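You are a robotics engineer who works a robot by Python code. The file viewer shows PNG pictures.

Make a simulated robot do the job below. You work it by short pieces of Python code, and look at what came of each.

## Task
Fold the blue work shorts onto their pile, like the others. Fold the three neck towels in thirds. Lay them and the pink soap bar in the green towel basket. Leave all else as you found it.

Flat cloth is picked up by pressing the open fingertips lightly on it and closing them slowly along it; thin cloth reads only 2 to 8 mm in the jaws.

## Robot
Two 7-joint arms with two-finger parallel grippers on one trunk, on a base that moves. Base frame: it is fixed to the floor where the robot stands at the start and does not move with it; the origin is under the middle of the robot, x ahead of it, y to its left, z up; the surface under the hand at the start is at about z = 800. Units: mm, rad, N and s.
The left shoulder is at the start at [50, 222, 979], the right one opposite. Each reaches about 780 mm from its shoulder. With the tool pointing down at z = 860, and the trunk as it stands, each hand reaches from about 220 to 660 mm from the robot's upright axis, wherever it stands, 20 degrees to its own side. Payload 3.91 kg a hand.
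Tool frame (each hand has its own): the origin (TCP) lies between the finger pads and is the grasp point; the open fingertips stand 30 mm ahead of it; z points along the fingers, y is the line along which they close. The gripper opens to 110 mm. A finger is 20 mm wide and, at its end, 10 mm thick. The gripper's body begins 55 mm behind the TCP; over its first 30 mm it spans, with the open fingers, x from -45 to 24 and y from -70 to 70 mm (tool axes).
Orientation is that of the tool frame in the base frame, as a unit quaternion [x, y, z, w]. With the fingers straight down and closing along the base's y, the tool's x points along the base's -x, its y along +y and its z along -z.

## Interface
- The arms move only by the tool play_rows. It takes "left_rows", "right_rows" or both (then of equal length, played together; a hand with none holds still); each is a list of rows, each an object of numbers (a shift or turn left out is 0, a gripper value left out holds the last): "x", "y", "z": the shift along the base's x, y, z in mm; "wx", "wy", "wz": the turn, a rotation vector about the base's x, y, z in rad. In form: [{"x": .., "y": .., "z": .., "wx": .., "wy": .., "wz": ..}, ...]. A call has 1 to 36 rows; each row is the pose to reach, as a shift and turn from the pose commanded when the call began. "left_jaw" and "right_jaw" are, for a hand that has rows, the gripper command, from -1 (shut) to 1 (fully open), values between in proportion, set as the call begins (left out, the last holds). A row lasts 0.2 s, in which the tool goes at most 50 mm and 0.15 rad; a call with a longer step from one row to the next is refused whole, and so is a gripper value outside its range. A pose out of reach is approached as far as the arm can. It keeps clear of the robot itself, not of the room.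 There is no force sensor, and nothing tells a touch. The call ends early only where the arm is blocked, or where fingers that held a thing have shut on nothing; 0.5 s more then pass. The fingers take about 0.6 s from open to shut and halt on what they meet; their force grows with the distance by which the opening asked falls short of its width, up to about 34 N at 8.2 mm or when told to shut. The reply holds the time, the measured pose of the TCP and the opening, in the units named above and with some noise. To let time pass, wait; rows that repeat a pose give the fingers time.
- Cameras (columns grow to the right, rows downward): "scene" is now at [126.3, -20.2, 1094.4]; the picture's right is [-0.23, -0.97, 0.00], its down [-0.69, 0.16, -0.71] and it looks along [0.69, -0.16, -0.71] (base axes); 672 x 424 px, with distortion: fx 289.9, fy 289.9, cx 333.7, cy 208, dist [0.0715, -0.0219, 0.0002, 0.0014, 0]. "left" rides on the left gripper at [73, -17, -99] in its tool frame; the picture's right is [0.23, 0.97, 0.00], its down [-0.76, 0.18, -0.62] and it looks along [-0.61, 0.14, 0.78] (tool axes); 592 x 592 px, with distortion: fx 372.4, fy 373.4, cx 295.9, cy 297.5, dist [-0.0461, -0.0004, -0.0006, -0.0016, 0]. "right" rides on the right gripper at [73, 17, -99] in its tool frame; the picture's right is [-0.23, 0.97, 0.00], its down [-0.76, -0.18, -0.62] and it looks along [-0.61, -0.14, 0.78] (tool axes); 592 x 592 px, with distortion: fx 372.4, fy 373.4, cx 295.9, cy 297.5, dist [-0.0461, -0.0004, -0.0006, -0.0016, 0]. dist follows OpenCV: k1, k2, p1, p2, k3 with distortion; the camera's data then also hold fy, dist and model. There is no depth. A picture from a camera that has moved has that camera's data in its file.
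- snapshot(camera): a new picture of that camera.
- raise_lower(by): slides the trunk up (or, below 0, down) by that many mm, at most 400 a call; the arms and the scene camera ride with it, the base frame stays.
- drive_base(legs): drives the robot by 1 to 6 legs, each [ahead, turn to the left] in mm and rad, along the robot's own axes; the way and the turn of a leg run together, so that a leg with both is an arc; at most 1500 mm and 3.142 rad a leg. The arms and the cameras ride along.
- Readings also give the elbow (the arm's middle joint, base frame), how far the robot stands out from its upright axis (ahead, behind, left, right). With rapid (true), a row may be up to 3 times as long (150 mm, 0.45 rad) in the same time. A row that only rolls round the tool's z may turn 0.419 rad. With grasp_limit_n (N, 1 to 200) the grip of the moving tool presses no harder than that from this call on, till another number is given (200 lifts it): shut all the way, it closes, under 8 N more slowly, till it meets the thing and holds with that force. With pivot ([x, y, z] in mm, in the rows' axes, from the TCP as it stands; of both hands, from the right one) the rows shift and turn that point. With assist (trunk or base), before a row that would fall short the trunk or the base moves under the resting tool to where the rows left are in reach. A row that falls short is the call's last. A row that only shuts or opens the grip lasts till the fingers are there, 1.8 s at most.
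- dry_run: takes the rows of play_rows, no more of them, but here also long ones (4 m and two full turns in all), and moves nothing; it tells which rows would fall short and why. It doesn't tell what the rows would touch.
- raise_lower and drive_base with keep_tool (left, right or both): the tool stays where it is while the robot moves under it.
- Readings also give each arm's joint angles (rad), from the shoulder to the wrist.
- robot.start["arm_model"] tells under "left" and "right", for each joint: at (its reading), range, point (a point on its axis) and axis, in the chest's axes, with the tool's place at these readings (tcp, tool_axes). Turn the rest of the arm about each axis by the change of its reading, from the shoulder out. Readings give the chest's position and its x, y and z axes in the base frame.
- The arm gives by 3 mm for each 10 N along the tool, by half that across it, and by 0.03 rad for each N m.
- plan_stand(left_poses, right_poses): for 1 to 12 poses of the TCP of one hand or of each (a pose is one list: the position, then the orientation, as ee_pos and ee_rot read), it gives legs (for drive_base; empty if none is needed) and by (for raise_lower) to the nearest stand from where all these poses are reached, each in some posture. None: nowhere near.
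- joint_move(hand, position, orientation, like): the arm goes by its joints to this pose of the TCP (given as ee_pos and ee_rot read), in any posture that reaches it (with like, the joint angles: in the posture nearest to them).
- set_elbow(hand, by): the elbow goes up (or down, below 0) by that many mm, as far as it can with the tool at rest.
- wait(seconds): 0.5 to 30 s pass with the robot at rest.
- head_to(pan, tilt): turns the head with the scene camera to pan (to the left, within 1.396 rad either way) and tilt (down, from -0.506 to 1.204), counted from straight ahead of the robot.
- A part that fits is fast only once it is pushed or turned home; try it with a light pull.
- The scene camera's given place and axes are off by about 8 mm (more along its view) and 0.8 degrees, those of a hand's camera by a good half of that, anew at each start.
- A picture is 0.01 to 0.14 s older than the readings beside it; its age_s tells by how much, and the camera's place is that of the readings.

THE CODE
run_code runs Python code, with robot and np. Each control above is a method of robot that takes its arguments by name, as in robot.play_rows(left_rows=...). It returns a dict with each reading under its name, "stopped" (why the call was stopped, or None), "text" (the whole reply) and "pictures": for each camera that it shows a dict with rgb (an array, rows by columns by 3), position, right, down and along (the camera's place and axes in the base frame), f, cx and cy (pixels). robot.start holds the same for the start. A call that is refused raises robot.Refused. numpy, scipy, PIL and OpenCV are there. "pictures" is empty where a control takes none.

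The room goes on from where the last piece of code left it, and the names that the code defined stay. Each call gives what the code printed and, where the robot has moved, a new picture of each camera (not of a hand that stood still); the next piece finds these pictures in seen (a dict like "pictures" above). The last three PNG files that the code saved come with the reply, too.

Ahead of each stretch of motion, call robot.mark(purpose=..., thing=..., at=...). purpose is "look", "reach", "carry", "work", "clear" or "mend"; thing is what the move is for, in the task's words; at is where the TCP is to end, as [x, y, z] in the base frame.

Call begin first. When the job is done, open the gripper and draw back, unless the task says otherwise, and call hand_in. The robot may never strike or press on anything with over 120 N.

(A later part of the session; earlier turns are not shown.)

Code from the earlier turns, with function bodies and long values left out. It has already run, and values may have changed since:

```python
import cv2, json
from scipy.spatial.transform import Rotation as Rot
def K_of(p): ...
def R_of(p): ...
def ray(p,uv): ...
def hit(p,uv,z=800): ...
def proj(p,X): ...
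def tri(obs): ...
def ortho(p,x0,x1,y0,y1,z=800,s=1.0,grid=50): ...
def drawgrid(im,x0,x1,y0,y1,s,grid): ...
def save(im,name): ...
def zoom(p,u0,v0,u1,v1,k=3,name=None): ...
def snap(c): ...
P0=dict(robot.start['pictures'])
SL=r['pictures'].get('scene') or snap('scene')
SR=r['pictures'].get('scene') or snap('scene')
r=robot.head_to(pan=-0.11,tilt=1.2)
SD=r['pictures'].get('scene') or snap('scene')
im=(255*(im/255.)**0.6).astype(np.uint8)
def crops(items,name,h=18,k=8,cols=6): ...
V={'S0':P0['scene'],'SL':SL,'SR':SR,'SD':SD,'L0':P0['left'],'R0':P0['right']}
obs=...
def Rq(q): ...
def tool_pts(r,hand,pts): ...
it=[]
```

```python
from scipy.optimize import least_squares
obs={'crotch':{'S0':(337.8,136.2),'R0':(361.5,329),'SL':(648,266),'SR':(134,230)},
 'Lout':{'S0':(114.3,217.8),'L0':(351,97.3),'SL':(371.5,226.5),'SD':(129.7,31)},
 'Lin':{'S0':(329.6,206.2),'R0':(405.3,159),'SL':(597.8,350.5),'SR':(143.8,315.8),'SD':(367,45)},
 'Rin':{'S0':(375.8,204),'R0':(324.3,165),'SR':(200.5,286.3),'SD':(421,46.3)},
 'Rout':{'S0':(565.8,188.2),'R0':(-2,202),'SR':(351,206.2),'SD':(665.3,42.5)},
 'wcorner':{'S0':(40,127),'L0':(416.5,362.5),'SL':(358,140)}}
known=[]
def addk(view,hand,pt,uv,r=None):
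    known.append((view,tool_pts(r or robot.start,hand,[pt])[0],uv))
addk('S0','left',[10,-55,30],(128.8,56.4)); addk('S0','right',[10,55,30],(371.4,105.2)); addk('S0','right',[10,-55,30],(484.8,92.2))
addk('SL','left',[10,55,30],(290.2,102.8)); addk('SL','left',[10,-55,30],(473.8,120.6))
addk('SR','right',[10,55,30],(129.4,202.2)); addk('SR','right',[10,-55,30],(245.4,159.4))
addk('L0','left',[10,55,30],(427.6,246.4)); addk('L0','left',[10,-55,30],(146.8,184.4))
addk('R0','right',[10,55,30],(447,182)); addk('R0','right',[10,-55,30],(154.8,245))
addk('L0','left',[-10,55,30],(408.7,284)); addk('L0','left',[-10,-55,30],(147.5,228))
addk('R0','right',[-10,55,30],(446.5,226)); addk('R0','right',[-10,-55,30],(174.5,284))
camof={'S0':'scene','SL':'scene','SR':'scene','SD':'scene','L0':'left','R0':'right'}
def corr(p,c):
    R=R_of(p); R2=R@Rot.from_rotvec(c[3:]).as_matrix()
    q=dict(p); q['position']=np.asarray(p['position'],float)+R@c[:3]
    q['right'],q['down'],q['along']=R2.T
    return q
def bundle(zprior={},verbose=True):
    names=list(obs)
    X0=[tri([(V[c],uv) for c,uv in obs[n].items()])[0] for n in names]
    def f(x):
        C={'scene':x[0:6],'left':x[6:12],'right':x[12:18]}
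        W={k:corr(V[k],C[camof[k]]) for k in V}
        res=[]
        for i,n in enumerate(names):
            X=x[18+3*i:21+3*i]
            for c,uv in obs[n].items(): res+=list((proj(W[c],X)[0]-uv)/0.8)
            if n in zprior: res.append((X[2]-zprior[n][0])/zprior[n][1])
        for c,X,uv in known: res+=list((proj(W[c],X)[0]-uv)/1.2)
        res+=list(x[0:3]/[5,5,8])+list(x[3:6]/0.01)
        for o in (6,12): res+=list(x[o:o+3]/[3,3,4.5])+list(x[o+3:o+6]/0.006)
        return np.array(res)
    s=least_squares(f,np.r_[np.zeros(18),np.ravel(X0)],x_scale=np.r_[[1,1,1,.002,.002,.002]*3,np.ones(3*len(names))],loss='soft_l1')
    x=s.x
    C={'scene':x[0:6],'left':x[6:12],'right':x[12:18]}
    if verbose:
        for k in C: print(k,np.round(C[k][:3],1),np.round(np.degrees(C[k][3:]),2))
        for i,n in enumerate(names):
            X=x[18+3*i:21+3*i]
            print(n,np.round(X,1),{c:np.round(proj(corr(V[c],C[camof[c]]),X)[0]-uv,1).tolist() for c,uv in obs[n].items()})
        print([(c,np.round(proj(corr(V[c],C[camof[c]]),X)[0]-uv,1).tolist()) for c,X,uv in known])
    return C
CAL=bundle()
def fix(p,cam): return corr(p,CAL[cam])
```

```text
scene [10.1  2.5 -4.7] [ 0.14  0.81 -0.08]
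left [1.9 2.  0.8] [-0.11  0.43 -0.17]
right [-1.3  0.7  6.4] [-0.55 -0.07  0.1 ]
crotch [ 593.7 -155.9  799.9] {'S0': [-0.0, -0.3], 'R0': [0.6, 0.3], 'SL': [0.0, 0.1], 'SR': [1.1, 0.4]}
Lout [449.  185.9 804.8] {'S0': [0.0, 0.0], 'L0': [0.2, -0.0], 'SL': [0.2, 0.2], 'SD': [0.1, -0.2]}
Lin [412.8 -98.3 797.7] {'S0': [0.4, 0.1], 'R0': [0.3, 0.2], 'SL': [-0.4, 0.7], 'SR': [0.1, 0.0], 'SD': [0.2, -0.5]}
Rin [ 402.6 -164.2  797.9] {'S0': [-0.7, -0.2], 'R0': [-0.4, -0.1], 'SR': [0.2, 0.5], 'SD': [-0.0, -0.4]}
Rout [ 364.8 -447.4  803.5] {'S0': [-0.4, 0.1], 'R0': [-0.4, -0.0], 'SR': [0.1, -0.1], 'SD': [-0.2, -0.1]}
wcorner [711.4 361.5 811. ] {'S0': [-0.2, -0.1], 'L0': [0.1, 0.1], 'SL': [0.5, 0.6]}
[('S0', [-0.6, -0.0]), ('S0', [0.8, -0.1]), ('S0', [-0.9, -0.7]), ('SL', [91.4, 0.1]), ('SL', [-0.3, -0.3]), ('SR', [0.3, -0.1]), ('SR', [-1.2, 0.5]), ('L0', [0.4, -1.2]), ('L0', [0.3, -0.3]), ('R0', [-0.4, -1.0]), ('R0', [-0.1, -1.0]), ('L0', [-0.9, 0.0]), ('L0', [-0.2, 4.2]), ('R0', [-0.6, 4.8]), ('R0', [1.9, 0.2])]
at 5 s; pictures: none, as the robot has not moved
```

```python
known[3]=('SL',known[3][1],(380.2,102.8))
known=[k for i,k in enumerate(known) if i not in (12,13)]
CAL=bundle()
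S0c,SLc,SRc,SDc=[fix(V[k],'scene') for k in ('S0','SL','SR','SD')]
L0c,R0c=fix(V['L0'],'left'),fix(V['R0'],'right')
for z in (790,795,800):
    print('z',z)
    for nm,p,uvs in [('SD',SDc,[(5,58),(335,71),(665,74)]),('R0',R0c,[(5,150),(300,112),(588,93)]),('L0',L0c,[(300,2),(450,82),(588,158)]),('SL',SLc,[(192,144)]),('SR',SRc,[(472,160)])]:
        h=hit(p,uvs,z); print(nm,np.round(h[:,:2]).tolist(), np.round(h[:,0]*np.cos(.115)-h[:,1]*np.sin(.115),1))
save(ortho(S0c,300,1100,-900,700,803,0.9),'a.png')
save(ortho(SRc,250,1100,-1000,0,825,1.2),'b.png')
d=robot.dry_run(left_rows=[{'x':0,'y':50,'z':-150},{'x':400,'y':50,'z':-150}])
print(d)
```

```text
scene [10.1  2.5 -4.8] [ 0.13  0.81 -0.08]
left [1.8 1.8 1. ] [-0.12  0.45 -0.08]
right [-1.2  0.5  6.1] [-0.55 -0.04 -0.  ]
crotch [ 592.8 -155.5  800.5] {'S0': [-0.0, -0.3], 'R0': [0.5, 0.2], 'SL': [0.0, 0.1], 'SR': [1.0, 0.4]}
Lout [448.9 186.  804.8] {'S0': [-0.0, 0.1], 'L0': [0.1, 0.0], 'SL': [0.1, 0.2], 'SD': [0.1, -0.1]}
Lin [412.3 -98.1 798. ] {'S0': [0.4, 0.1], 'R0': [0.4, 0.3], 'SL': [-0.4, 0.8], 'SR': [0.1, 0.1], 'SD': [0.3, -0.5]}
Rin [ 402.3 -164.   798.2] {'S0': [-0.7, -0.2], 'R0': [-0.3, -0.1], 'SR': [0.2, 0.6], 'SD': [0.0, -0.4]}
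Rout [ 365.2 -448.   803.1] {'S0': [-0.4, 0.1], 'R0': [-0.4, -0.0], 'SR': [0.1, -0.2], 'SD': [-0.2, -0.1]}
wcorner [711.5 361.7 810.9] {'S0': [-0.1, -0.1], 'L0': [0.1, 0.1], 'SL': [0.5, 0.6]}
[('S0', [-0.5, -0.1]), ('S0', [0.8, -0.1]), ('S0', [-0.8, -0.7]), ('SL', [1.4, 0.1]), ('SL', [-0.2, -0.3]), ('SR', [0.4, -0.1]), ('SR', [-1.1, 0.5]), ('L0', [0.5, -0.9]), ('L0', [0.0, 0.5]), ('R0', [-1.0, -0.0]), ('R0', [-0.3, -0.8]), ('L0', [-0.8, 0.3]), ('R0', [1.7, 0.4])]
z 790
SD [[433.0, 334.0], [383.0, -54.0], [330.0, -444.0]] [392.3 386.5 378.6]
R0 [[330.0, -421.0], [360.0, -175.0], [393.0, 46.0]] [376.  378.  384.8]
L0 [[400.0, 134.0], [421.0, 262.0], [443.0, 414.0]] [382.3 387.9 392.3]
SL [[492.0, 713.0]] [407.1]
SR [[274.0, -836.0]] [368.6]
z 795
SD [[427.0, 327.0], [378.0, -54.0], [326.0, -436.0]] [387.  381.3 373.5]
R0 [[329.0, -417.0], [359.0, -174.0], [391.0, 43.0]] [374.9 376.9 383.6]
L0 [[400.0, 134.0], [420.0, 260.0], [442.0, 410.0]] [382.4 387.9 392.2]
SL [[486.0, 702.0]] [402.5]
SR [[272.0, -825.0]] [364.5]
z 800
SD [[421.0, 321.0], [372.0, -53.0], [321.0, -428.0]] [381.6 376.  368.4]
R0 [[329.0, -413.0], [358.0, -174.0], [389.0, 40.0]] [373.8 375.8 382.4]
L0 [[400.0, 134.0], [420.0, 258.0], [442.0, 406.0]] [382.5 387.9 392.1]
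SL [[480.0, 692.0]] [397.9]
SR [[269.0, -813.0]] [360.3]
{'stopped': None, 'text': 'left hand would fall short: row 2 (row 2: joint 7 at its end (1 is at the shoulder); short by 246.0 mm and 0.0 rad; no clear posture reaches the last pose from here; it does with the base 300.0 mm ahead and 0.0 to the left; with assist the robot looks for a place from which the rows are in reach)', 'left hand would fall short': 'row 2 (row 2: joint 7 at its end (1 is at the shoulder); short by 246.0 mm and 0.0 rad; no clear posture reaches the last pose from here; it does with the base 300.0 mm ahead and 0.0 to the left; with assist the robot looks for a place from which the rows are in reach)', 'pictures': {}}
at 5 s; pictures: scene, a.png, b.png
```

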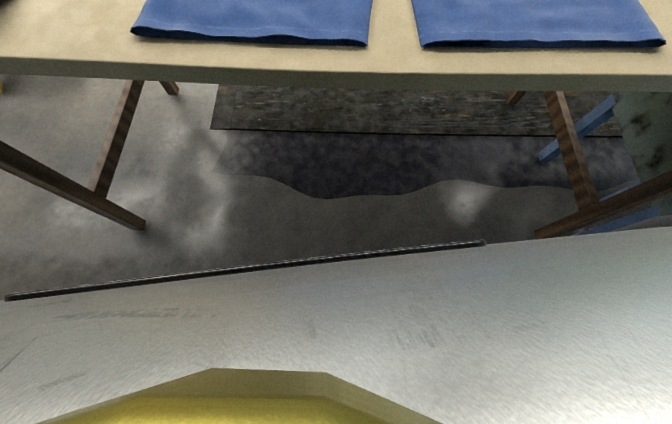

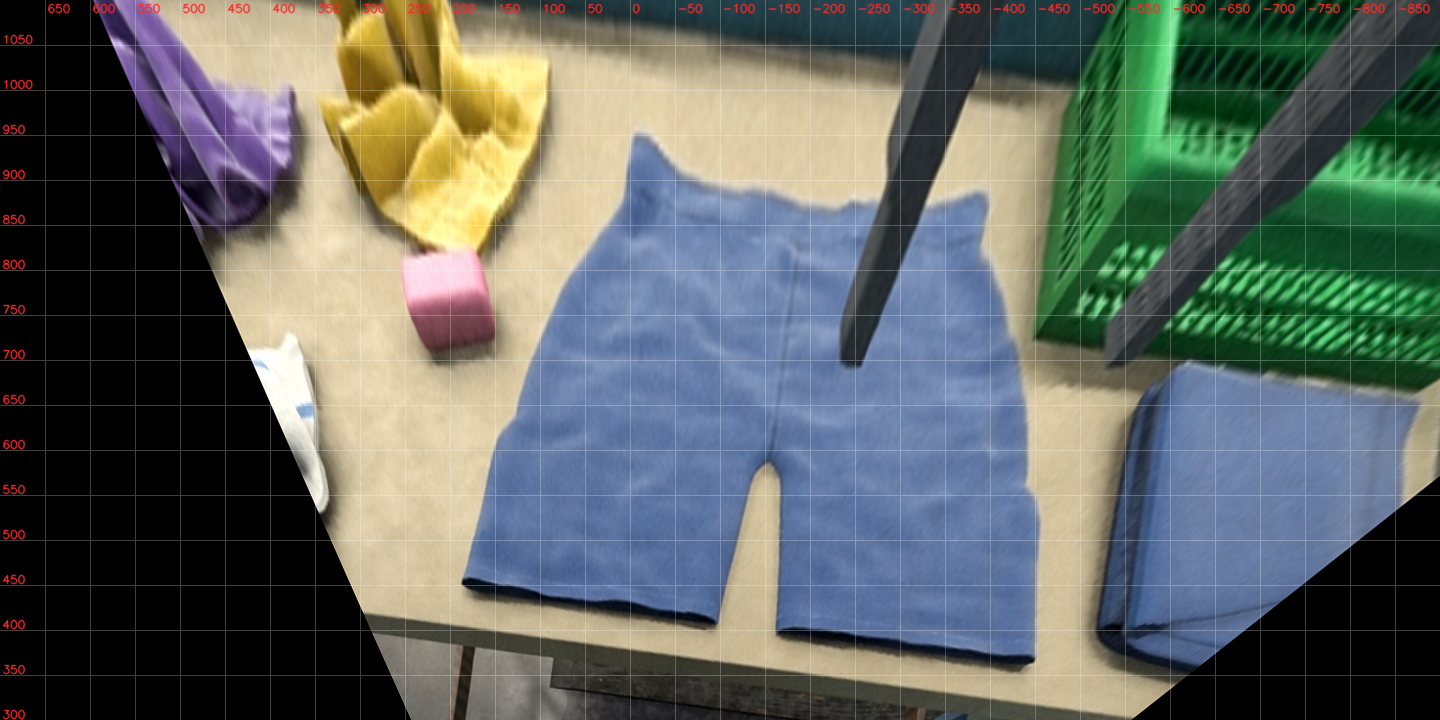

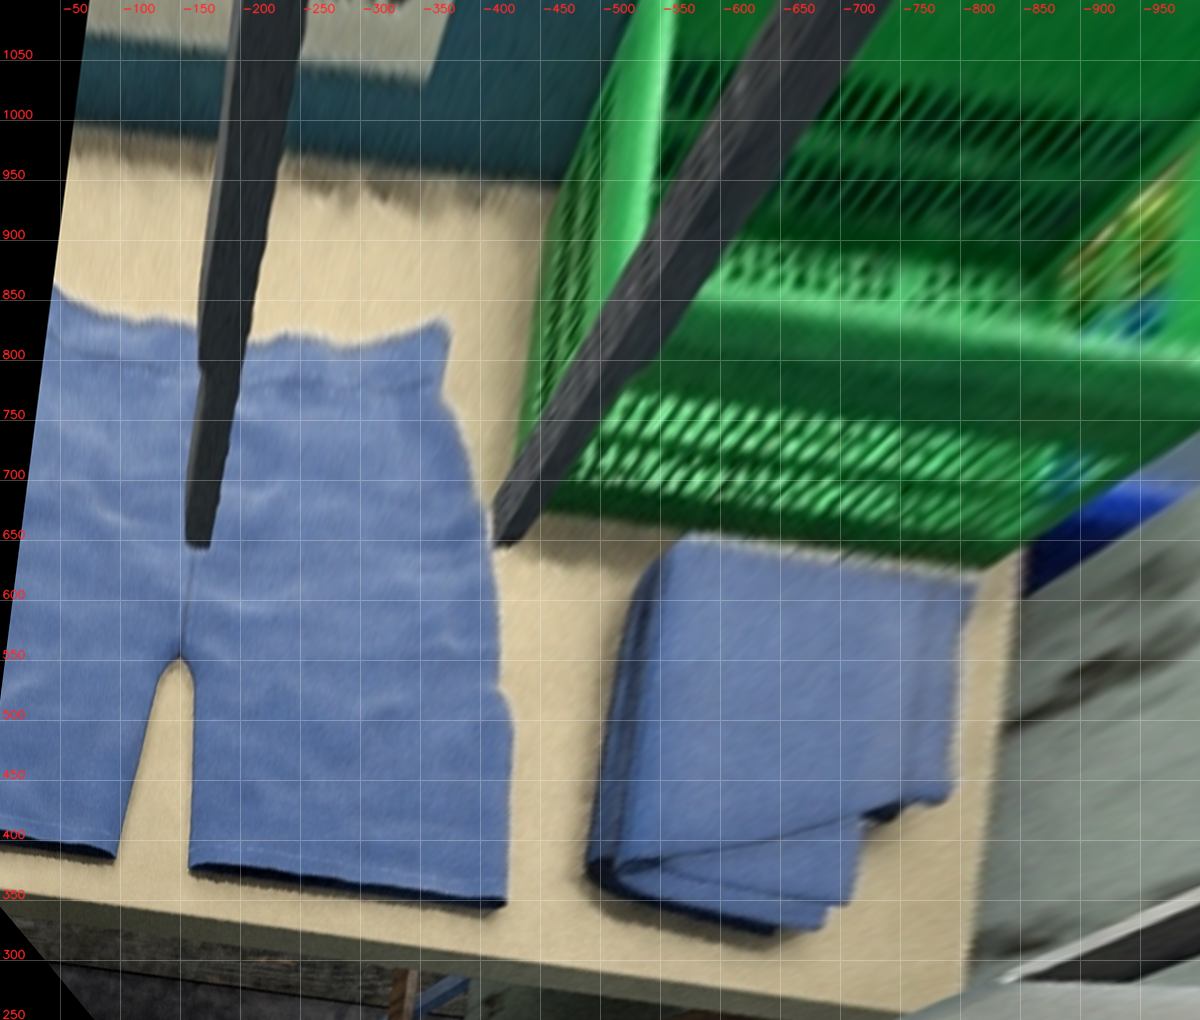

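```python
TH=-0.138; ZT=795.0
RT=Rot.from_euler('z',TH).as_matrix()
def B(u,v,z): return RT@np.array([u,v,z],float)     # table -> base
def T(p): return np.asarray(p,float)@RT              # base -> table
AM=robot.start['arm_model']
def rotm(a,t):
    K=np.array([[0,-a[2],a[1]],[a[2],0,-a[0]],[-a[1],a[0],0]]); return np.eye(3)+np.sin(t)*K+(1-np.cos(t))*K@K
ARM={}
for h in AM:
    m=AM[h]; ax=np.array(m['axis']); ax/=np.linalg.norm(ax,axis=1,keepdims=True)
    Rt=np.array(m['tool_axes']).T; u_,_,vt=np.linalg.svd(Rt)
    ARM[h]=dict(at=np.array(m['at']),rng=np.array(m['range']),pt=np.array(m['point']),ax=ax,tcp=np.array(m['tcp']),R=u_@vt)
def fk(h,q):
    m=ARM[h]; R=np.eye(3); t=np.zeros(3); P=[];A=[]
    for i in range(7):
        P.append(R@m['pt'][i]+t); A.append(R@m['ax'][i])
        Ri=rotm(m['ax'][i],q[i]-m['at'][i]); ti=m['pt'][i]-Ri@m['pt'][i]
        t=R@ti+t; R=R@Ri
    return R@m['tcp']+t,R@m['R'],np.array(P),np.array(A)
def ik(h,p,R,q0,it=80):
    q=np.array(q0,float); lo,hi=ARM[h]['rng'].T
    for k in range(it):
        x,Rx,P,A=fk(h,q)
        e=np.r_[(p-x)/300,Rot.from_matrix(R@Rx.T).as_rotvec()]
        if np.linalg.norm(e)<1e-3: break
        J=np.vstack([np.cross(A,x-P).T/300,A.T])
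        w=np.ones(7)
        for _ in range(3):
            Jw=J*w; dq=w*(Jw.T@np.linalg.solve(Jw@Jw.T+0.002*np.eye(6),e))
            blk=((q<=lo+0.031)&(dq<0))|((q>=hi-0.031)&(dq>0))
            if not (blk&(w>0)).any(): break
            w[blk]=0
        dq*=min(1,0.3/max(np.abs(dq).max(),1e-9))
        q=np.clip(q+dq,lo+0.03,hi-0.03)
    x,Rx,P,A=fk(h,q)
    return q,np.linalg.norm(p-x),np.linalg.norm(Rot.from_matrix(R@Rx.T).as_rotvec()),P
RD=np.diag([-1.,1,-1])
def ori(yaw=0,fwd=0,left=0,table=True):
    """fingers down, camera toward -u; fwd: fingers lean forward (own frame); left: fingers lean to own left; then yaw. degrees"""
    R=Rot.from_euler('z',np.radians(yaw)+(TH if table else 0))*Rot.from_euler('y',-np.radians(fwd))*Rot.from_euler('x',np.radians(left))
    return R.as_matrix()@RD
def rel(stand,p,R):
    """stand=(u,v,heading deg in table frame,chest z); p in base frame -> chest frame"""
    Rb=Rot.from_euler('z',TH+np.radians(stand[2])).as_matrix(); o=B(stand[0],stand[1],stand[3])
    return Rb.T@(p-o),Rb.T@R
def tcp_for_tip(tip,R): return np.asarray(tip,float)-30*R[:,2]
def test(h,stand,tip,R,q0=None):
    p,Rr=rel(stand,tcp_for_tip(tip,R),R)
    q,e,er,P=ik(h,p,Rr,ARM[h]['at'] if q0 is None else q0)
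    return q,e,er,P,p
np.set_printoptions(precision=2,suppress=True,linewidth=160)
for h,sg in (('left',1),('right',-1)):
    for x,y in [(300,200),(450,200),(600,200),(450,0),(350,-100),(450,400)]:
        out=[]
        for yaw in (-135,-90,-45,0,45,90,135):
            q=ARM[h]['at']
            for a in np.linspace(0,yaw,5):
                q,e,er,P=ik(h,np.array([x,sg*y,825-979.5]),ori(a,table=False),q)
            out.append(f'{yaw}:{q[6]:.2f}'+('' if e<2 and er<.02 else '!'))
        print(h,x,sg*y,out)
```

```text
left 300 200 ['-135:-2.97!', '-90:-2.97!', '-45:-2.67', '0:-1.90', '45:-1.13', '90:-0.36', '135:0.41']
left 450 200 ['-135:-2.97!', '-90:-2.97!', '-45:-2.97', '0:-2.26', '45:-1.50', '90:-0.75', '135:-0.02']
left 600 200 ['-135:-2.97!', '-90:-2.97!', '-45:-2.97!', '0:-2.73', '45:-1.96', '90:-1.19', '135:-0.43']
left 450 0 ['-135:-2.97!', '-90:-2.97!', '-45:-2.75', '0:-2.00', '45:-1.27', '90:-0.56', '135:0.11']
left 350 -100 ['-135:-2.97!', '-90:-2.97!', '-45:-2.41', '0:-1.69', '45:-0.99', '90:-0.33', '135:0.29']
left 450 400 ['-135:-2.97!', '-90:-2.97!', '-45:-2.97!', '0:-2.78', '45:-2.00', '90:-1.22', '135:-0.44']
right 300 -200 ['-135:0.45', '-90:-0.32', '-45:-1.10', '0:-1.88', '45:-2.65', '90:-2.97!', '135:-2.97!']
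right 450 -200 ['-135:0.05', '-90:-0.70', '-45:-1.47', '0:-2.24', '45:-2.97', '90:-2.97!', '135:-2.97!']
right 600 -200 ['-135:-0.40', '-90:-1.17', '-45:-1.94', '0:-2.71', '45:-2.97!', '90:-2.97!', '135:-2.97!']
right 450 0 ['-135:0.20', '-90:-0.50', '-45:-1.23', '0:-1.97', '45:-2.73', '90:-2.97!', '135:-2.97!']
right 350 100 ['-135:0.38', '-90:-0.26', '-45:-0.94', '0:-1.65', '45:-2.39', '90:-2.97!', '135:-2.97!']
right 450 -400 ['-135:-0.42', '-90:-1.20', '-45:-1.99', '0:-2.77', '45:-2.97!', '90:-2.97!', '135:-2.97!']
at 5 s; pictures: none, as the robot has not moved
```

```python
def seq(h,items,q0=None):
    q=ARM[h]['at'] if q0 is None else q0
    for lab,stand,tip,R in items:
        q,e,er,P,p=test(h,stand,B(*tip),R,q)
        print(f'{h} {lab}: err {e:.0f} {er:.2f} q',np.round(q,2),'tcp',np.round(p),'elb',np.round(P[3]),'wr',np.round(P[5]))
    return q
st0=(0,0,7.9,1080); st1=(160,-47,-41,1080)
seq('right',[('a',st0,(440,225,795),ori(30,15)),('a45',st0,(440,225,795),ori(45,25)),('hold',st0,(465,-40,950),ori(0,0)),('hold1',st1,(465,-40,950),ori(0,0)),('mid',st1,(440,-150,1000),ori(-10,0)),('end',st1,(435,-380,800),ori(-30,0,20))])
seq('left',[('pre',st1,(800,100,930),ori(0,20)),('b',st1,(875,100,795),ori(0,20)),('b2',st1,(875,100,795),ori(-15,25)),('mid',st1,(875,-73,950),ori(0,30)),('c',st1,(875,-255,805),ori(0,40)),('c2',st1,(875,-255,805),ori(-20,40)),('c3',st1,(875,-255,805),ori(-20,50))])
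for nm,p,uv in [('Lw S0',S0c,(249,70)),('Rw S0',S0c,(399,68)),('Lw SL',SLc,(544,146)),('Rw SR',SRc,(188,144)),('wc',S0c,(326,76))]:
    print(nm,[np.round(T(hit(p,uv,z))) for z in (800,810,820)])
crops([('Lw',S0c,(249,72)),('Rw',S0c,(399,70)),('Lw',SLc,(544,148)),('Rw',SRc,(188,146))],'a.png',h=22,k=8,cols=4)
```

```text
right a: err 0 0.00 q [ 1.73 -0.32 -2.08  1.11 -1.4   1.01 -2.11] tcp [ 460.  159. -256.] elb [ 325. -112.   35.] wr [414. 141. -72.]
right a45: err 0 0.00 q [ 1.79 -0.22 -2.14  1.35 -1.61  0.76 -2.12] tcp [ 457.  155. -258.] elb [ 332. -140.   53.] wr [393. 106. -86.]
right hold: err 0 0.00 q [ 2.16  0.43 -2.08  1.63 -1.04  1.34 -2.01] tcp [ 455. -104. -100.] elb [ 286. -331.  146.] wr [ 455. -104.   90.]
right hold1: err 20 0.10 q [ 1.95 -0.37 -1.5   1.47 -1.25  1.48 -1.93] tcp [ 226.  205. -100.] elb [301. -96. 101.] wr [239. 187.  98.]
right mid: err 0 0.00 q [ 1.98 -0.08 -1.45  1.66 -1.15  1.61 -1.91] tcp [279. 106. -50.] elb [ 319. -179.  121.] wr [279. 106. 140.]
right end: err 0 0.00 q [ 1.49  0.66 -1.7   1.76 -1.44  1.13 -2.3 ] tcp [ 428.  -81. -252.] elb [ 296. -390.  -24.] wr [ 440. -145.  -73.]
left pre: err 0 0.00 q [ 2.68  1.68 -2.41  1.85 -1.87  1.64 -2.26] tcp [ 379.  524. -122.] elb [ 55. 520. -23.] wr [330. 481.  57.]
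left b: err 0 0.00 q [ 2.15  1.37 -2.53  1.46 -1.69  0.95 -2.29] tcp [ 435.  573. -257.] elb [117. 512.  24.] wr [386. 531. -78.]
left b2: err 0 0.00 q [ 2.2   1.5  -2.53  1.52 -1.75  0.86 -2.57] tcp [ 432.  574. -258.] elb [ 87. 518.   6.] wr [359. 539. -86.]
left mid: err 0 0.00 q [ 2.25  0.97 -2.37  1.5  -1.68  1.18 -1.93] tcp [ 545.  440. -104.] elb [200. 459. 102.] wr [473. 377.  61.]
left c: err 0 0.00 q [ 1.71  0.37 -2.35  1.02 -1.85  0.93 -1.5 ] tcp [ 662.  299. -252.] elb [332. 316.  27.] wr [ 569.  219. -106.]
left c2: err 0 0.00 q [ 1.77  0.51 -2.39  1.19 -1.93  0.68 -1.72] tcp [ 658.  305. -252.] elb [314. 356.  39.] wr [ 544.  261. -106.]
left c3: err 0 0.00 q [ 1.77  0.52 -2.44  1.31 -2.35  0.71 -1.31] tcp [ 655.  304. -256.] elb [312. 359.  38.] wr [ 519.  252. -133.]
Lw S0 [array([949., 126., 800.]), array([921., 121., 810.]), array([893., 117., 820.])]
Rw S0 [array([ 935., -276.,  800.]), array([ 908., -267.,  810.]), array([ 880., -258.,  820.])]
Lw SL [array([943., 121., 800.]), array([916., 119., 810.]), array([889., 117., 820.])]
Rw SR [array([ 933., -270.,  800.]), array([ 907., -263.,  810.]), array([ 880., -257.,  820.])]
wc [array([898., -74., 800.]), array([872., -72., 810.]), array([846., -70., 820.])]
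at 5 s; pictures: a.png
```

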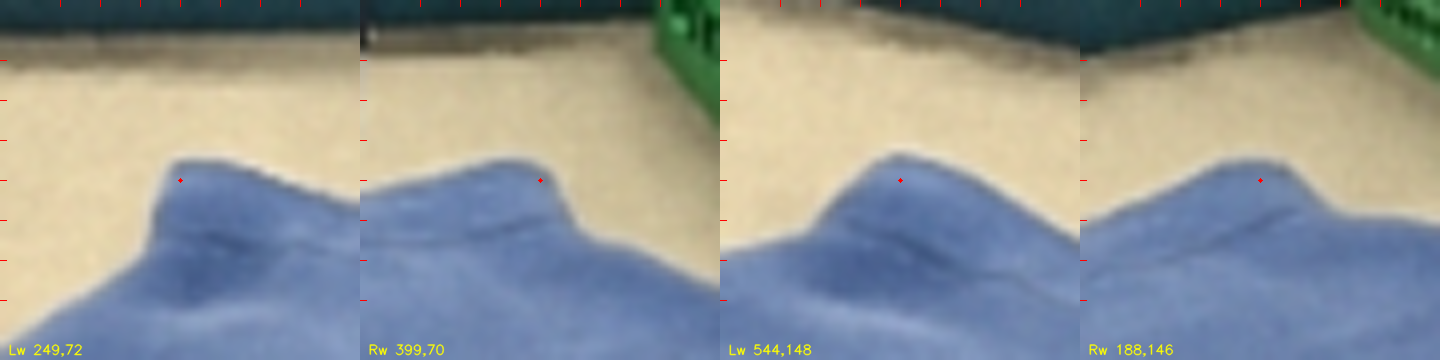

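```python
from scipy.interpolate import PchipInterpolator
LAST=robot.start
CMD={}
def meas(r,h): return np.array(r[h+'_ee_pos'],float),Rq(r[h+'_ee_rot'])
def sync(r=None,hands=('left','right')):
    global LAST
    if r is not None: LAST=r
    for h in hands: CMD[h]=meas(LAST,h)
sync()
def rv(R): return Rot.from_matrix(R).as_rotvec()
def ang(A,Bm): return np.linalg.norm(rv(A@Bm.T))
def make_rows(W,v=40,w=0.125,ease=0.5,start=None,nmin=2):
    """W: hand -> list of (tcp,R); smooth rows through them"""
    start=start or CMD
    n=len(next(iter(W.values())))
    Q={}
    for h in W:
        p0,R0=start[h]; q=[np.zeros(6)]
        for p,R in W[h]:
            r=rv(R@R0.T); a=np.linalg.norm(r)
            if a>1e-6:
                alt=r*(a-2*np.pi)/a
                if np.linalg.norm(alt-q[-1][3:])<np.linalg.norm(r-q[-1][3:]): r=alt
            q.append(np.r_[p-p0,r])
        Q[h]=np.array(q)
    vs=np.broadcast_to(np.asarray(v,float),(n,))
    seg=np.array([max(max(np.linalg.norm(Q[h][i+1,:3]-Q[h][i,:3])/vs[i],np.linalg.norm(Q[h][i+1,3:]-Q[h][i,3:])/w,1e-3) for h in W) for i in range(n)])
    s=np.r_[0,np.cumsum(seg)]
    F={h:PchipInterpolator(s,Q[h],axis=0) for h in W}
    ss=np.linspace(0,s[-1],600); vv=vs[np.clip(np.searchsorted(s,ss[1:])-1,0,n-1)]
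    dl=np.zeros(599)
    for h in W:
        x=F[h](ss); d=np.diff(x,axis=0)
        dl=np.maximum(dl,np.maximum(np.linalg.norm(d[:,:3],axis=1)/vv,np.linalg.norm(d[:,3:],axis=1)/w))
    L=np.r_[0,np.cumsum(dl+1e-9)]
    N=max(nmin,int(np.ceil(L[-1]+(1.4 if ease else 0))))
    wt=np.ones(N)
    if ease and N>=3: wt[0]=ease+0.1; wt[-1]=ease-0.1
    if ease and N>=8: wt[-2]=0.8
    while wt.sum()<L[-1]: wt=np.r_[wt[:len(wt)//2],1,wt[len(wt)//2:]]
    t=np.cumsum(wt)/wt.sum()*L[-1]
    sr=np.interp(t,L,ss)
    return {h:F[h](sr) for h in W}
def todict(a): return [dict(zip(('x','y','z','wx','wy','wz'),map(float,r))) for r in a]
def dry(W,**k):
    rows=make_rows(W,**k); kw={}
    for h in rows:
        a=rows[h]
        if len(a)>36: a=a[np.round(np.linspace(0,len(a)-1,36)).astype(int)]
        kw[h+'_rows']=todict(a)
    return len(next(iter(rows.values()))),robot.dry_run(**kw)['text']
def status(r=None):
    r=r or LAST
    x,y,hd=r['robot x, y, heading']
    print('t',r['time_s'],'stopped',r['stopped'],'| stand',np.round(T([x,y,0])[:2]),round(np.degrees(hd-TH),1),'chest z',r['chest position'][2],'out',r['stands out'])
    for h in ('left','right'):
        p,R=meas(r,h)
        print(' ',h,'tip',np.round(T(p+30*R[:,2]),1),'off cmd',np.round(T(p-CMD[h][0]),1),round(ang(R,CMD[h][1]),3),'gap',r[h+'_finger_gap'],'q',r[h+'_joint angles'])
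PIC={}
def keep(r):
    for c,p in r['pictures'].items(): PIC[c]=fix(p,c)
def jaw(g): return float(np.clip(g/55.-1,-1,1))
def play(W,gap={},hold=0,quiet=False,limit=None,assist=None,**k):
    global LAST
    rows=make_rows(W,**k)
    for h in rows: rows[h]=np.vstack([rows[h]]+[rows[h][-1:]]*hold)
    N=len(next(iter(rows.values()))); i=0; base={h:np.zeros(6) for h in rows}; P0_={h:CMD[h] for h in rows}
    while i<N:
        j=min(N,i+36); kw={}
        for h in rows:
            a=rows[h][i:j].copy(); a[:,:3]-=base[h][:3]
            a[:,3:]=(Rot.from_rotvec(a[:,3:])*Rot.from_rotvec(base[h][3:]).inv()).as_rotvec()
            kw[h+'_rows']=todict(a)
            if h in gap and i==0: kw[h+'_jaw']=jaw(gap[h])
        if limit is not None: kw['grasp_limit_n']=limit
        if assist: kw['assist']=assist
        r=robot.play_rows(**kw); LAST=r; keep(r)
        for h in rows:
            base[h]=rows[h][j-1].copy()
            CMD[h]=(P0_[h][0]+base[h][:3],Rot.from_rotvec(base[h][3:]).as_matrix()@P0_[h][1])
        if r['stopped'] or any('short' in kk for kk in r):
            status(); print(r['text']); sync(r,list(rows)); raise RuntimeError('stopped')
        i=j
    if not quiet: print(N,'rows'); status()
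    return r
def grip(gap,limit=None,n=1,quiet=False):
    global LAST
    kw={}
    for h in gap: kw[h+'_rows']=[{'x':0.0}]*n; kw[h+'_jaw']=jaw(gap[h])
    if limit is not None: kw['grasp_limit_n']=limit
    r=robot.play_rows(**kw); LAST=r; keep(r)
    if not quiet: status()
    return r
def tp(u,v,z,R): return (tcp_for_tip(B(u,v,z),R),R)
def mark(purpose,thing,pose): robot.mark(purpose=purpose,thing=thing,at=[round(float(a),1) for a in (pose[0] if isinstance(pose,tuple) else pose)])
def emu(stand,pose):
    p,R=rel(stand,*pose); c=np.array(LAST['chest position']); Rc=np.array(LAST['chest axes']).T
    return (c+Rc@p,Rc@R)
st0=(0,0,7.9,1080); st1=(160,-42,-35,1080)
Lpark=(np.array([430.,500,980]),ori(25,20,table=False))
WR=[emu(st0,x) for x in [tp(440,200,900,ori(45,20)),tp(440,225,795,ori(45,20)),tp(445,150,900,ori(30,15)),tp(480,-90,945,ori(10,10))]]
WL=[emu(st0,Lpark)]*4
WR+=[emu(st1,x) for x in [tp(480,-90,945,ori(10,10)),tp(480,-90,945,ori(10,10)),tp(440,-190,960,ori(-10,5)),tp(435,-380,805,ori(-40,15))]]
WL+=[emu(st0,Lpark)]+[emu(st1,x) for x in [tp(875,100,795,ori(0,20)),tp(875,-73,950,ori(0,30)),tp(875,-255,805,ori(-10,40))]]
print(dry({'left':WL[:4],'right':WR[:4]}))
print(dry({'left':WL[3:],'right':WR[3:]}))
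```

```text
(25, 'every row is in reach')
(37, 'every row is in reach')
at 5 s; pictures: scene
```

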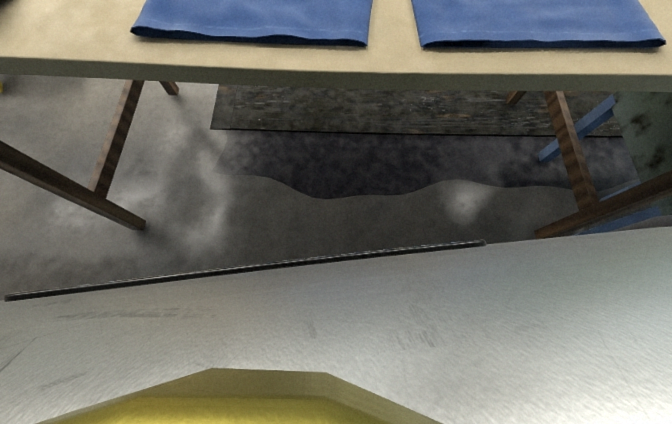

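```python
def head(pan,tilt):
    global LAST
    r=robot.head_to(pan=pan,tilt=tilt); LAST=r; keep(r)
    if 'scene' not in r['pictures']: PIC['scene']=fix(snap('scene'),'scene')
    return PIC['scene']
def lift(by,**k):
    r=robot.raise_lower(by=by,**k); sync(r); status(); return r
def drive(legs,**k):
    t0=LAST['time_s']; r=robot.drive_base(legs=legs,**k); keep(r); 
    old=dict(CMD); sync(r); print('drive took',round(r['time_s']-t0,1)); status()
    if r['stopped']: print(r['text'])
    return r
def orthoT(p,u0,u1,v0,v1,z=None,s=1.0,grid=50):
    q=dict(p)
    for k in ('position','right','down','along'): q[k]=T(p[k])
    return ortho(q,u0,u1,v0,v1,ZT+5 if z is None else z,s,grid)
def hitT(p,uv,z=None): return T(hit(p,uv,ZT+5 if z is None else z))
Rh=ori(32,15)
pre=tp(435,222,865,Rh)
mark('reach','blue work shorts, left hem corner',tp(440,222,796,Rh))
lift(100)
head(0.05,0.85)
play({'left':[(np.array([455.,370,1080]),ori(15,10,table=False)),Lpark],'right':[tp(410,90,985,ori(22,8)),pre]},gap={'right':58,'left':58},v=45)
A1=dict(PIC)
save(orthoT(PIC['right'],350,650,50,400,s=2.5),'a.png')
```

```text
t 6.8 stopped None | stand [1. 1.] 8.0 chest z 1078.9 out [520.0, 290.0, 400.0, 480.0]
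  left tip [ 452.2  209.8 1090.7] off cmd [0. 0. 0.] 0.0 gap 110.0 q [2.318, 0.429, -1.995, 1.292, -0.913, 1.7, -2.379]
  right tip [ 383.6 -125.8 1076.7] off cmd [0. 0. 0.] 0.0 gap 110.0 q [2.426, 0.761, -1.885, 1.854, -0.913, 1.702, -2.105]
11 rows
t 10.7 stopped None | stand [1. 1.] 8.0 chest z 1079.2 out [490.0, 290.0, 570.0, 290.0]
  left tip [365.5 560.1 952.4] off cmd [-0.4  0.1  0.5] 0.008 gap 57.6 q [2.347, 1.475, -2.145, 1.712, -1.688, 1.477, -2.494]
  right tip [434.1 222.2 864.9] off cmd [-0.9  0.2 -0.1] 0.005 gap 57.5 q [1.887, -0.271, -1.988, 1.185, -1.3, 1.096, -2.169]
Traceback (most recent call last):
  File "code11", line 26, in <module>
    save(orthoT(PIC['right'],350,650,50,400,s=2.5),'a.png')
                ~~~^^^^^^^^^
KeyError: 'right'
at 11 s; pictures: scene, right, left
```

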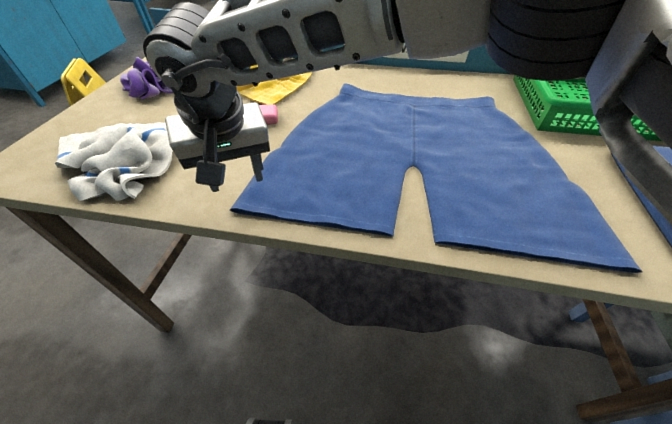

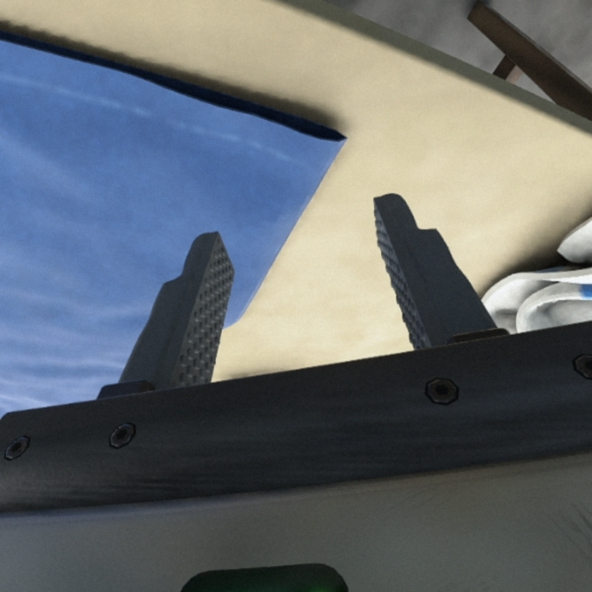

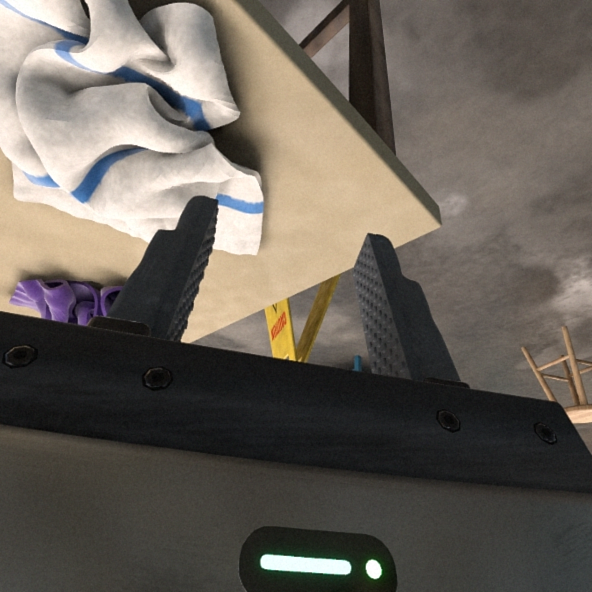

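```python
V['S1'],V['R1'],V['L1']=seen['scene'],seen['right'],seen['left']; camof.update(S1='scene',R1='right',L1='left')
r1=LAST
crops([('Lout',V['S1'],(230,209)),('Lin',V['S1'],(393,236)),('Rin',V['S1'],(436,244)),('Rout',V['S1'],(641,271)),('cr',V['S1'],(414,165)),('Lout',V['R1'],(346,139)),
('tc',V['L1'],(440,224)),('tc',V['SL'],(192,144)),('wc',V['L1'],(15,198)),('wc2',V['L1'],(259,253)),('wc2',V['SL'],(267,131)),('wc3',V['L1'],(238,119)),('wc3',V['SL'],(259,175)),('wc3',V['S1'],(82,199)),('wc2',V['S1'],(58,137)),('Lw',V['S1'],(346,84)),('Rw',V['S1'],(493,97))],'a.png',h=15,k=8)
```

```text
at 11 s; pictures: a.png
```

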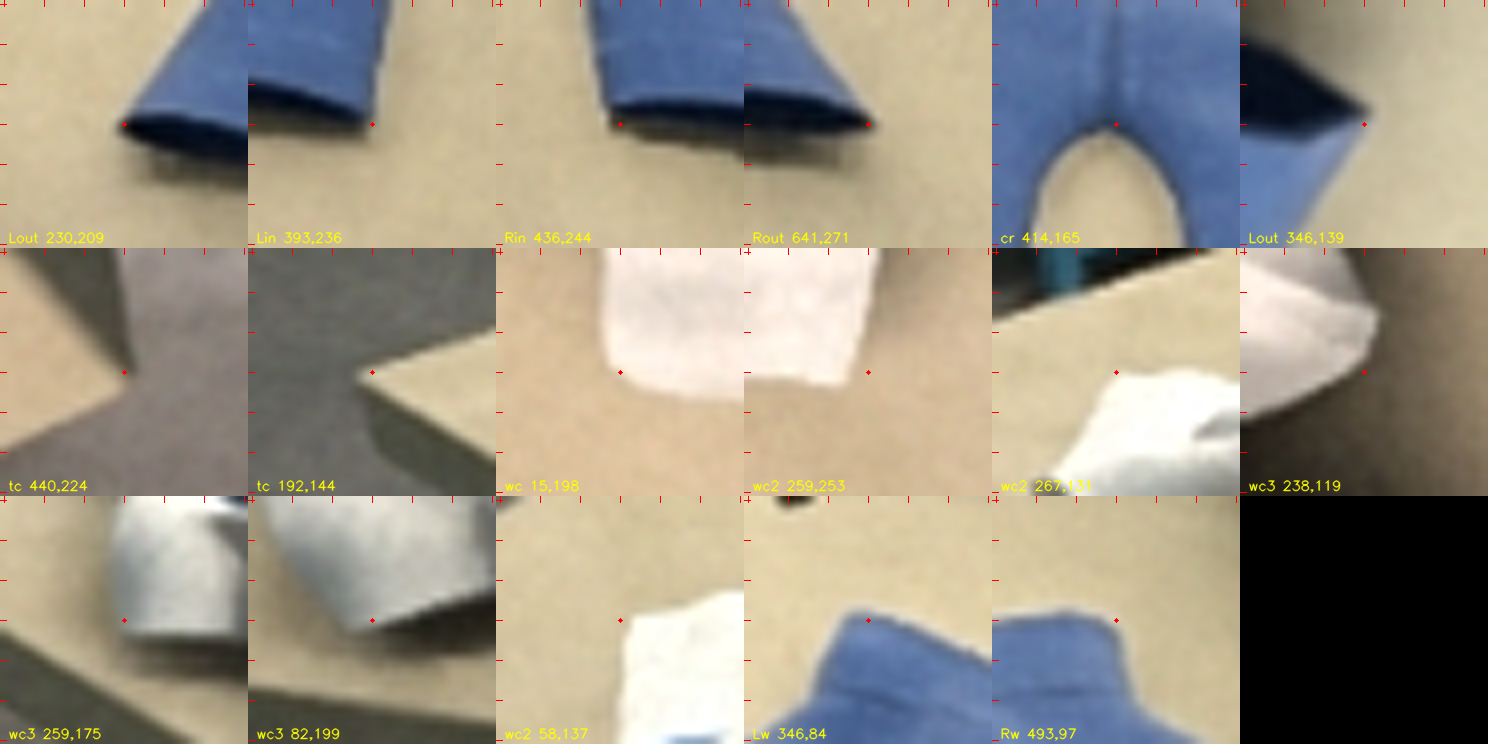

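```python
obs['Lout'].update(S1=(229.2,209.3),R1=(346.8,137.6)); obs['Lin']['S1']=(392.5,236); obs['Rin']['S1']=(434.7,243.6); obs['Rout']['S1']=(641.8,271.2); obs['crotch']['S1']=(413.3,165.3)
obs['tc']={'L1':(440.8,226),'SL':(190,144.6)}
obs['wc2']={'L1':(256.5,254.7),'SL':(266.8,131),'S1':(59.3,136.7)}
obs['wcorner']['L1']=(14,199)
obs['Lw']={'S0':(248.3,69.6),'SL':(543.5,145),'S1':(343.8,83)}
obs['Rw']={'S0':(399.5,68),'SR':(189.5,144),'S1':(492.5,97.3)}
CAL=bundle()
Vc={k:fix(V[k],camof[k]) for k in V}
for n in obs: print(n,np.round(T(tri([(Vc[c],uv) for c,uv in obs[n].items()])[0]),1))
for z in (790,793,796):
    print('z',z)
    for nm,uvs in [('SD',[(5,58),(335,71),(665,74)]),('R0',[(5,150),(300,112),(588,93)]),('L0',[(300,2),(450,82),(588,158)]),('R1',[(290,3),(440,62),(588,130)]),('S1',[(5,198),(340,254),(665,306)])]:
        print(nm,np.round(hitT(Vc[nm],uvs,z)[:,:2]).tolist())
def overlay(p,pose,gap,im=None,col=(255,0,0)):
    im=p['rgb'].copy() if im is None else im
    P,R=pose
    for sy in (1,-1):
        pts=P+np.array([[10,sy*gap/2,30],[-10,sy*gap/2,30],[-10,sy*(gap/2+10),30],[10,sy*(gap/2+10),30]])@R.T
        cv2.polylines(im,[np.round(proj(p,pts)).astype(np.int32)],True,col,1,cv2.LINE_AA)
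    return im
save(cv2.resize(overlay(Vc['R1'],tp(443,226,799,Rh),58),None,fx=1.6,fy=1.6),'a.png')
```

```text
scene [10.   2.5 -5. ] [ 0.13  0.84 -0.07]
left [1.9 1.1 0.9] [-0.41  0.41 -0.09]
right [-1.   1.3  5.4] [-0.24 -0.04  0.01]
crotch [ 589.5 -154.9  802.4] {'S0': [-0.1, -0.2], 'R0': [0.7, 0.5], 'SL': [0.1, 0.3], 'SR': [0.8, 0.5], 'S1': [-0.0, -0.0]}
Lout [450.2 186.2 804.2] {'S0': [0.2, -0.2], 'L0': [0.1, 0.2], 'SL': [0.2, -0.0], 'SD': [0.2, -0.3], 'S1': [-0.1, 0.0], 'R1': [0.2, -0.3]}
Lin [410.6 -97.8 799.6] {'S0': [0.3, 0.2], 'R0': [0.3, 0.3], 'SL': [-0.4, 1.0], 'SR': [-0.1, 0.3], 'SD': [0.2, -0.4], 'S1': [0.7, -0.4]}
Rin [ 400.4 -163.5  799.8] {'S0': [-0.7, -0.0], 'R0': [-0.4, -0.2], 'SR': [0.2, 0.7], 'SD': [0.0, -0.3], 'S1': [0.1, -1.2]}
Rout [ 363.5 -446.2  804.8] {'S0': [-0.3, 0.2], 'R0': [-0.4, -0.1], 'SR': [0.2, -0.2], 'SD': [-0.1, 0.0], 'S1': [-0.1, -0.3]}
wcorner [716.  364.1 808.9] {'S0': [-0.1, -0.1], 'L0': [0.1, 0.1], 'SL': [0.3, 0.5], 'L1': [0.0, -0.0]}
tc [482.  701.9 795.3] {'L1': [0.1, -0.0], 'SL': [0.3, -0.1]}
wc2 [627.7 585.7 809.5] {'L1': [-0.0, 0.0], 'SL': [0.4, 0.3], 'S1': [-0.3, 0.0]}
Lw [904.6  -5.9 819.2] {'S0': [-0.1, 0.2], 'SL': [0.1, -0.0], 'S1': [0.0, -0.1]}
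Rw [ 851.5 -385.9  813.7] {'S0': [-0.1, 0.2], 'SR': [-0.0, -0.3], 'S1': [0.0, 0.1]}
[('S0', [-0.6, 0.1]), ('S0', [0.6, -0.0]), ('S0', [-1.2, -0.5]), ('SL', [1.2, 0.2]), ('SL', [-0.6, -0.2]), ('SR', [0.4, -0.1]), ('SR', [-1.2, 0.6]), ('L0', [0.6, -1.0]), ('L0', [-0.1, 0.4]), ('R0', [-2.8, 0.4]), ('R0', [-0.1, -0.6]), ('L0', [-0.8, 0.1]), ('R0', [1.7, 0.5])]
crotch [604.8 -72.3 802.8]
Lout [420.3 246.5 804. ]
Lin [420.2 -40.2 799.6]
Rin [ 418.4 -107.   800.2]
Rout [ 421.1 -391.7  805. ]
wcorner [658.8 459.2 809.3]
tc [380.7 761.8 795.2]
wc2 [540.6 666.  810.1]
Lw [896.2 118.4 819.5]
Rw [ 896.4 -265.   813.7]
z 790
SD [[384.0, 390.0], [387.0, -1.0], [388.0, -395.0]]
R0 [[383.0, -372.0], [380.0, -123.0], [381.0, 101.0]]
L0 [[379.0, 188.0], [382.0, 317.0], [383.0, 472.0]]
R1 [[381.0, 205.0], [380.0, 277.0], [380.0, 376.0]]
S1 [[384.0, 649.0], [374.0, 41.0], [378.0, -411.0]]
z 793
SD [[380.0, 386.0], [384.0, -1.0], [385.0, -391.0]]
R0 [[383.0, -369.0], [379.0, -123.0], [381.0, 99.0]]
L0 [[379.0, 188.0], [382.0, 316.0], [383.0, 469.0]]
R1 [[381.0, 205.0], [380.0, 275.0], [380.0, 373.0]]
S1 [[382.0, 644.0], [372.0, 41.0], [376.0, -408.0]]
z 796
SD [[377.0, 381.0], [381.0, -1.0], [382.0, -386.0]]
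R0 [[382.0, -367.0], [378.0, -123.0], [380.0, 97.0]]
L0 [[379.0, 188.0], [382.0, 315.0], [383.0, 466.0]]
R1 [[380.0, 205.0], [379.0, 273.0], [379.0, 370.0]]
S1 [[380.0, 639.0], [371.0, 41.0], [375.0, -405.0]]
at 11 s; pictures: a.png
```

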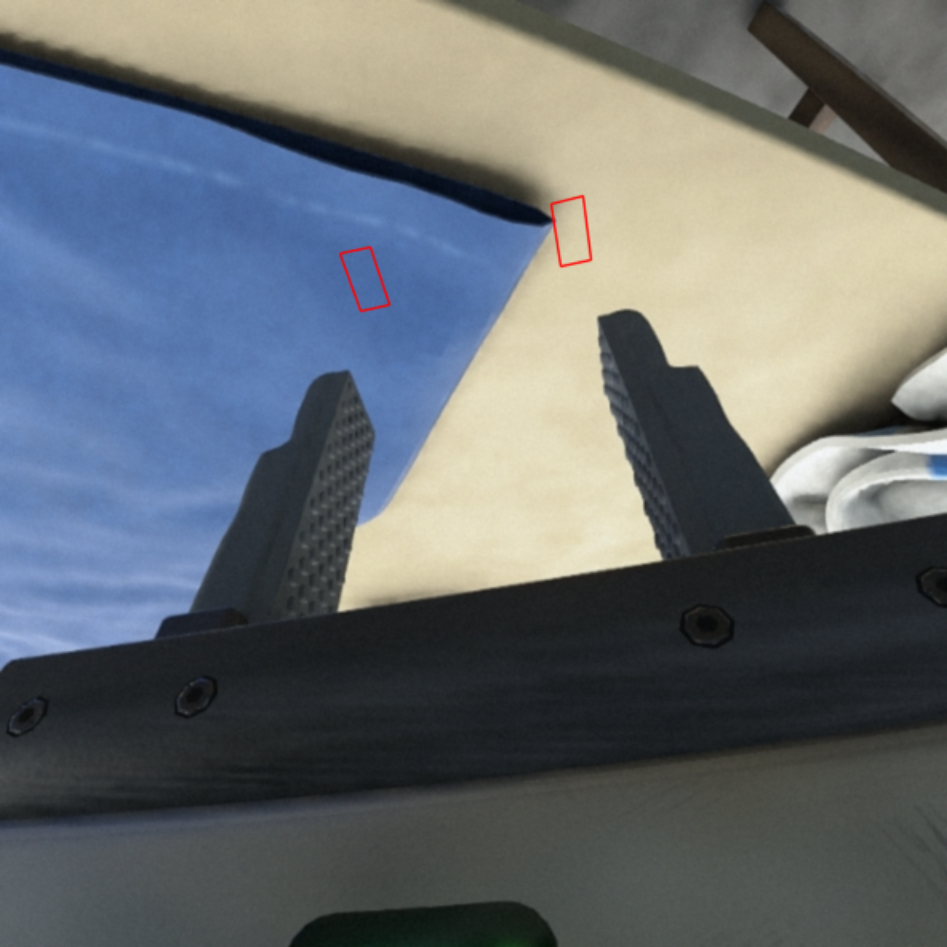

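```python
def look(*cams):
    for c in cams: PIC[c]=fix(snap(c),c)
    return [PIC[c] for c in cams] if len(cams)>1 else PIC[cams[0]]
Rh=ori(28,15)
g=tp(447,229,797.0,Rh)
mark('reach','blue work shorts, left hem corner',g)
play({'right':[tp(445,228,815,Rh),g]},v=[35,12])
a=look('right')
t0=LAST['time_s']
g2=(g[0]-Rh[:,1]*16,Rh)
play({'right':[g2]},gap={'right':0},v=4,ease=0,limit=7)
b=look('right')
save(np.hstack([a['rgb'],b['rgb']]),'a.png')
```

```text
5 rows
t 12.0 stopped None | stand [1. 1.] 8.0 chest z 1079.2 out [500.0, 290.0, 570.0, 290.0]
  left tip [364.8 559.4 953. ] off cmd [-1.  -0.6  1.2] 0.005 gap 57.6 q [2.347, 1.473, -2.145, 1.712, -1.686, 1.477, -2.492]
  right tip [446.5 228.8 804.1] off cmd [-0.8  0.1  7. ] 0.015 gap 57.5 q [1.702, -0.33, -2.014, 1.049, -1.452, 1.089, -2.105]
5 rows
t 14.4 stopped None | stand [1. 1.] 8.0 chest z 1079.0 out [500.0, 290.0, 570.0, 290.0]
  left tip [365.  559.1 953.6] off cmd [-0.9 -0.8  1.7] 0.008 gap 57.6 q [2.347, 1.473, -2.145, 1.71, -1.686, 1.478, -2.494]
  right tip [455.9 214.  804.4] off cmd [ 1.2 -0.8  7.3] 0.009 gap 23.0 q [1.71, -0.274, -2.014, 1.098, -1.459, 1.072, -2.115]
at 14 s; pictures: scene, right, a.png
```

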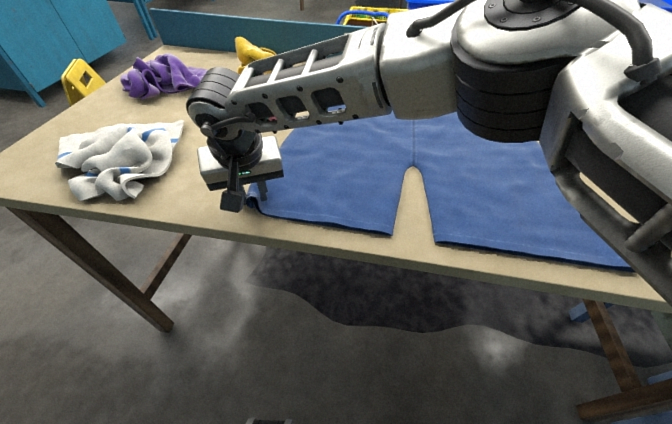

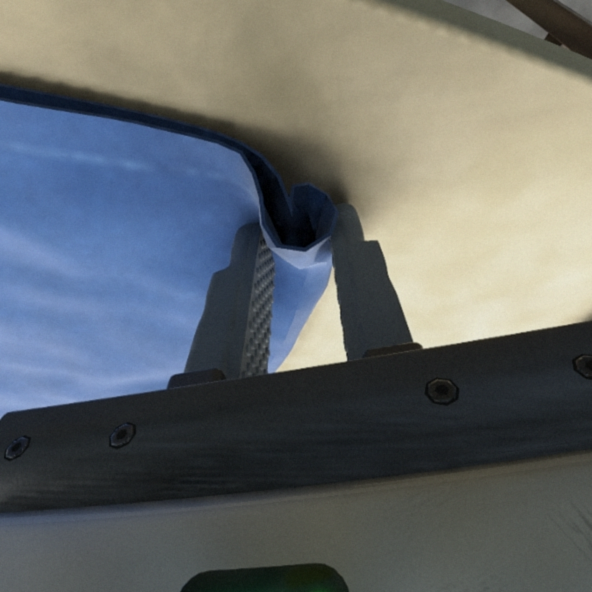

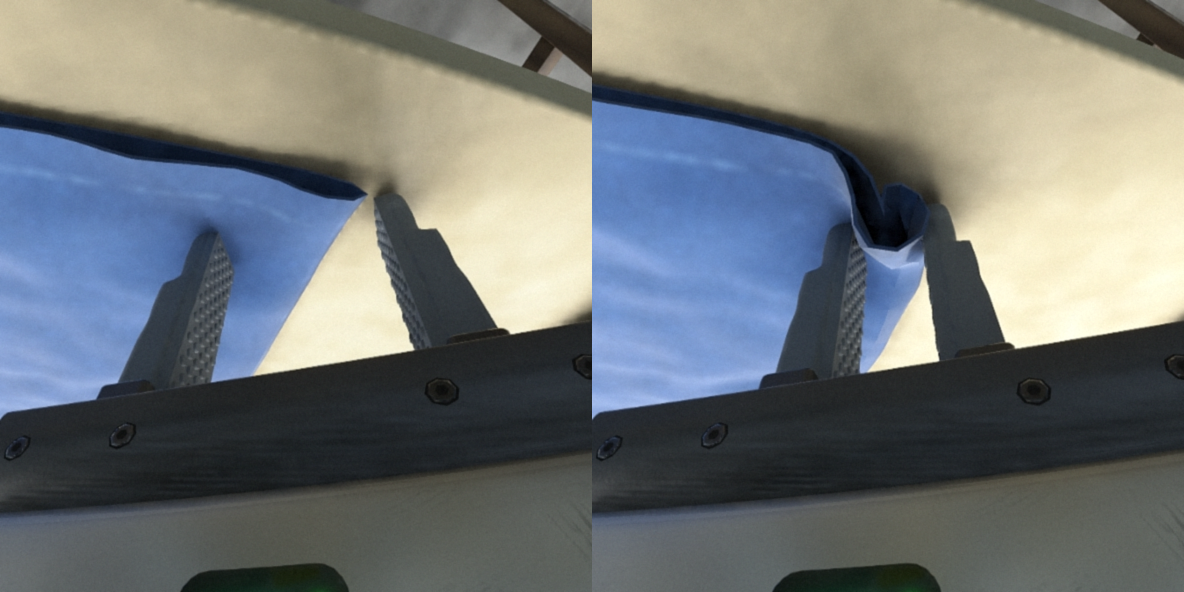

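```python
status()
p,R=CMD['right']
play({'right':[(p-R[:,1]*6+np.array([0,0,3.5]),R)]},gap={'right':0},v=3,ease=0,limit=200)
```

```text
t 14.4 stopped None | stand [1. 1.] 8.0 chest z 1079.0 out [500.0, 290.0, 570.0, 290.0]
  left tip [365.  559.1 953.6] off cmd [-0.9 -0.8  1.7] 0.008 gap 57.6 q [2.347, 1.473, -2.145, 1.71, -1.686, 1.478, -2.494]
  right tip [455.9 214.  804.4] off cmd [ 1.2 -0.8  7.3] 0.009 gap 23.0 q [1.71, -0.274, -2.014, 1.098, -1.459, 1.072, -2.115]
3 rows
t 15.4 stopped None | stand [1. 1.] 8.0 chest z 1078.9 out [510.0, 290.0, 570.0, 290.0]
  left tip [365.  559.8 953.2] off cmd [-0.9 -0.1  1.4] 0.005 gap 57.6 q [2.347, 1.473, -2.145, 1.71, -1.686, 1.478, -2.494]
  right tip [457.2 211.4 804.8] off cmd [-0.3  1.6  4.2] 0.013 gap 7.1 q [1.716, -0.255, -2.016, 1.126, -1.466, 1.056, -2.107]
at 15 s; pictures: scene, right
```

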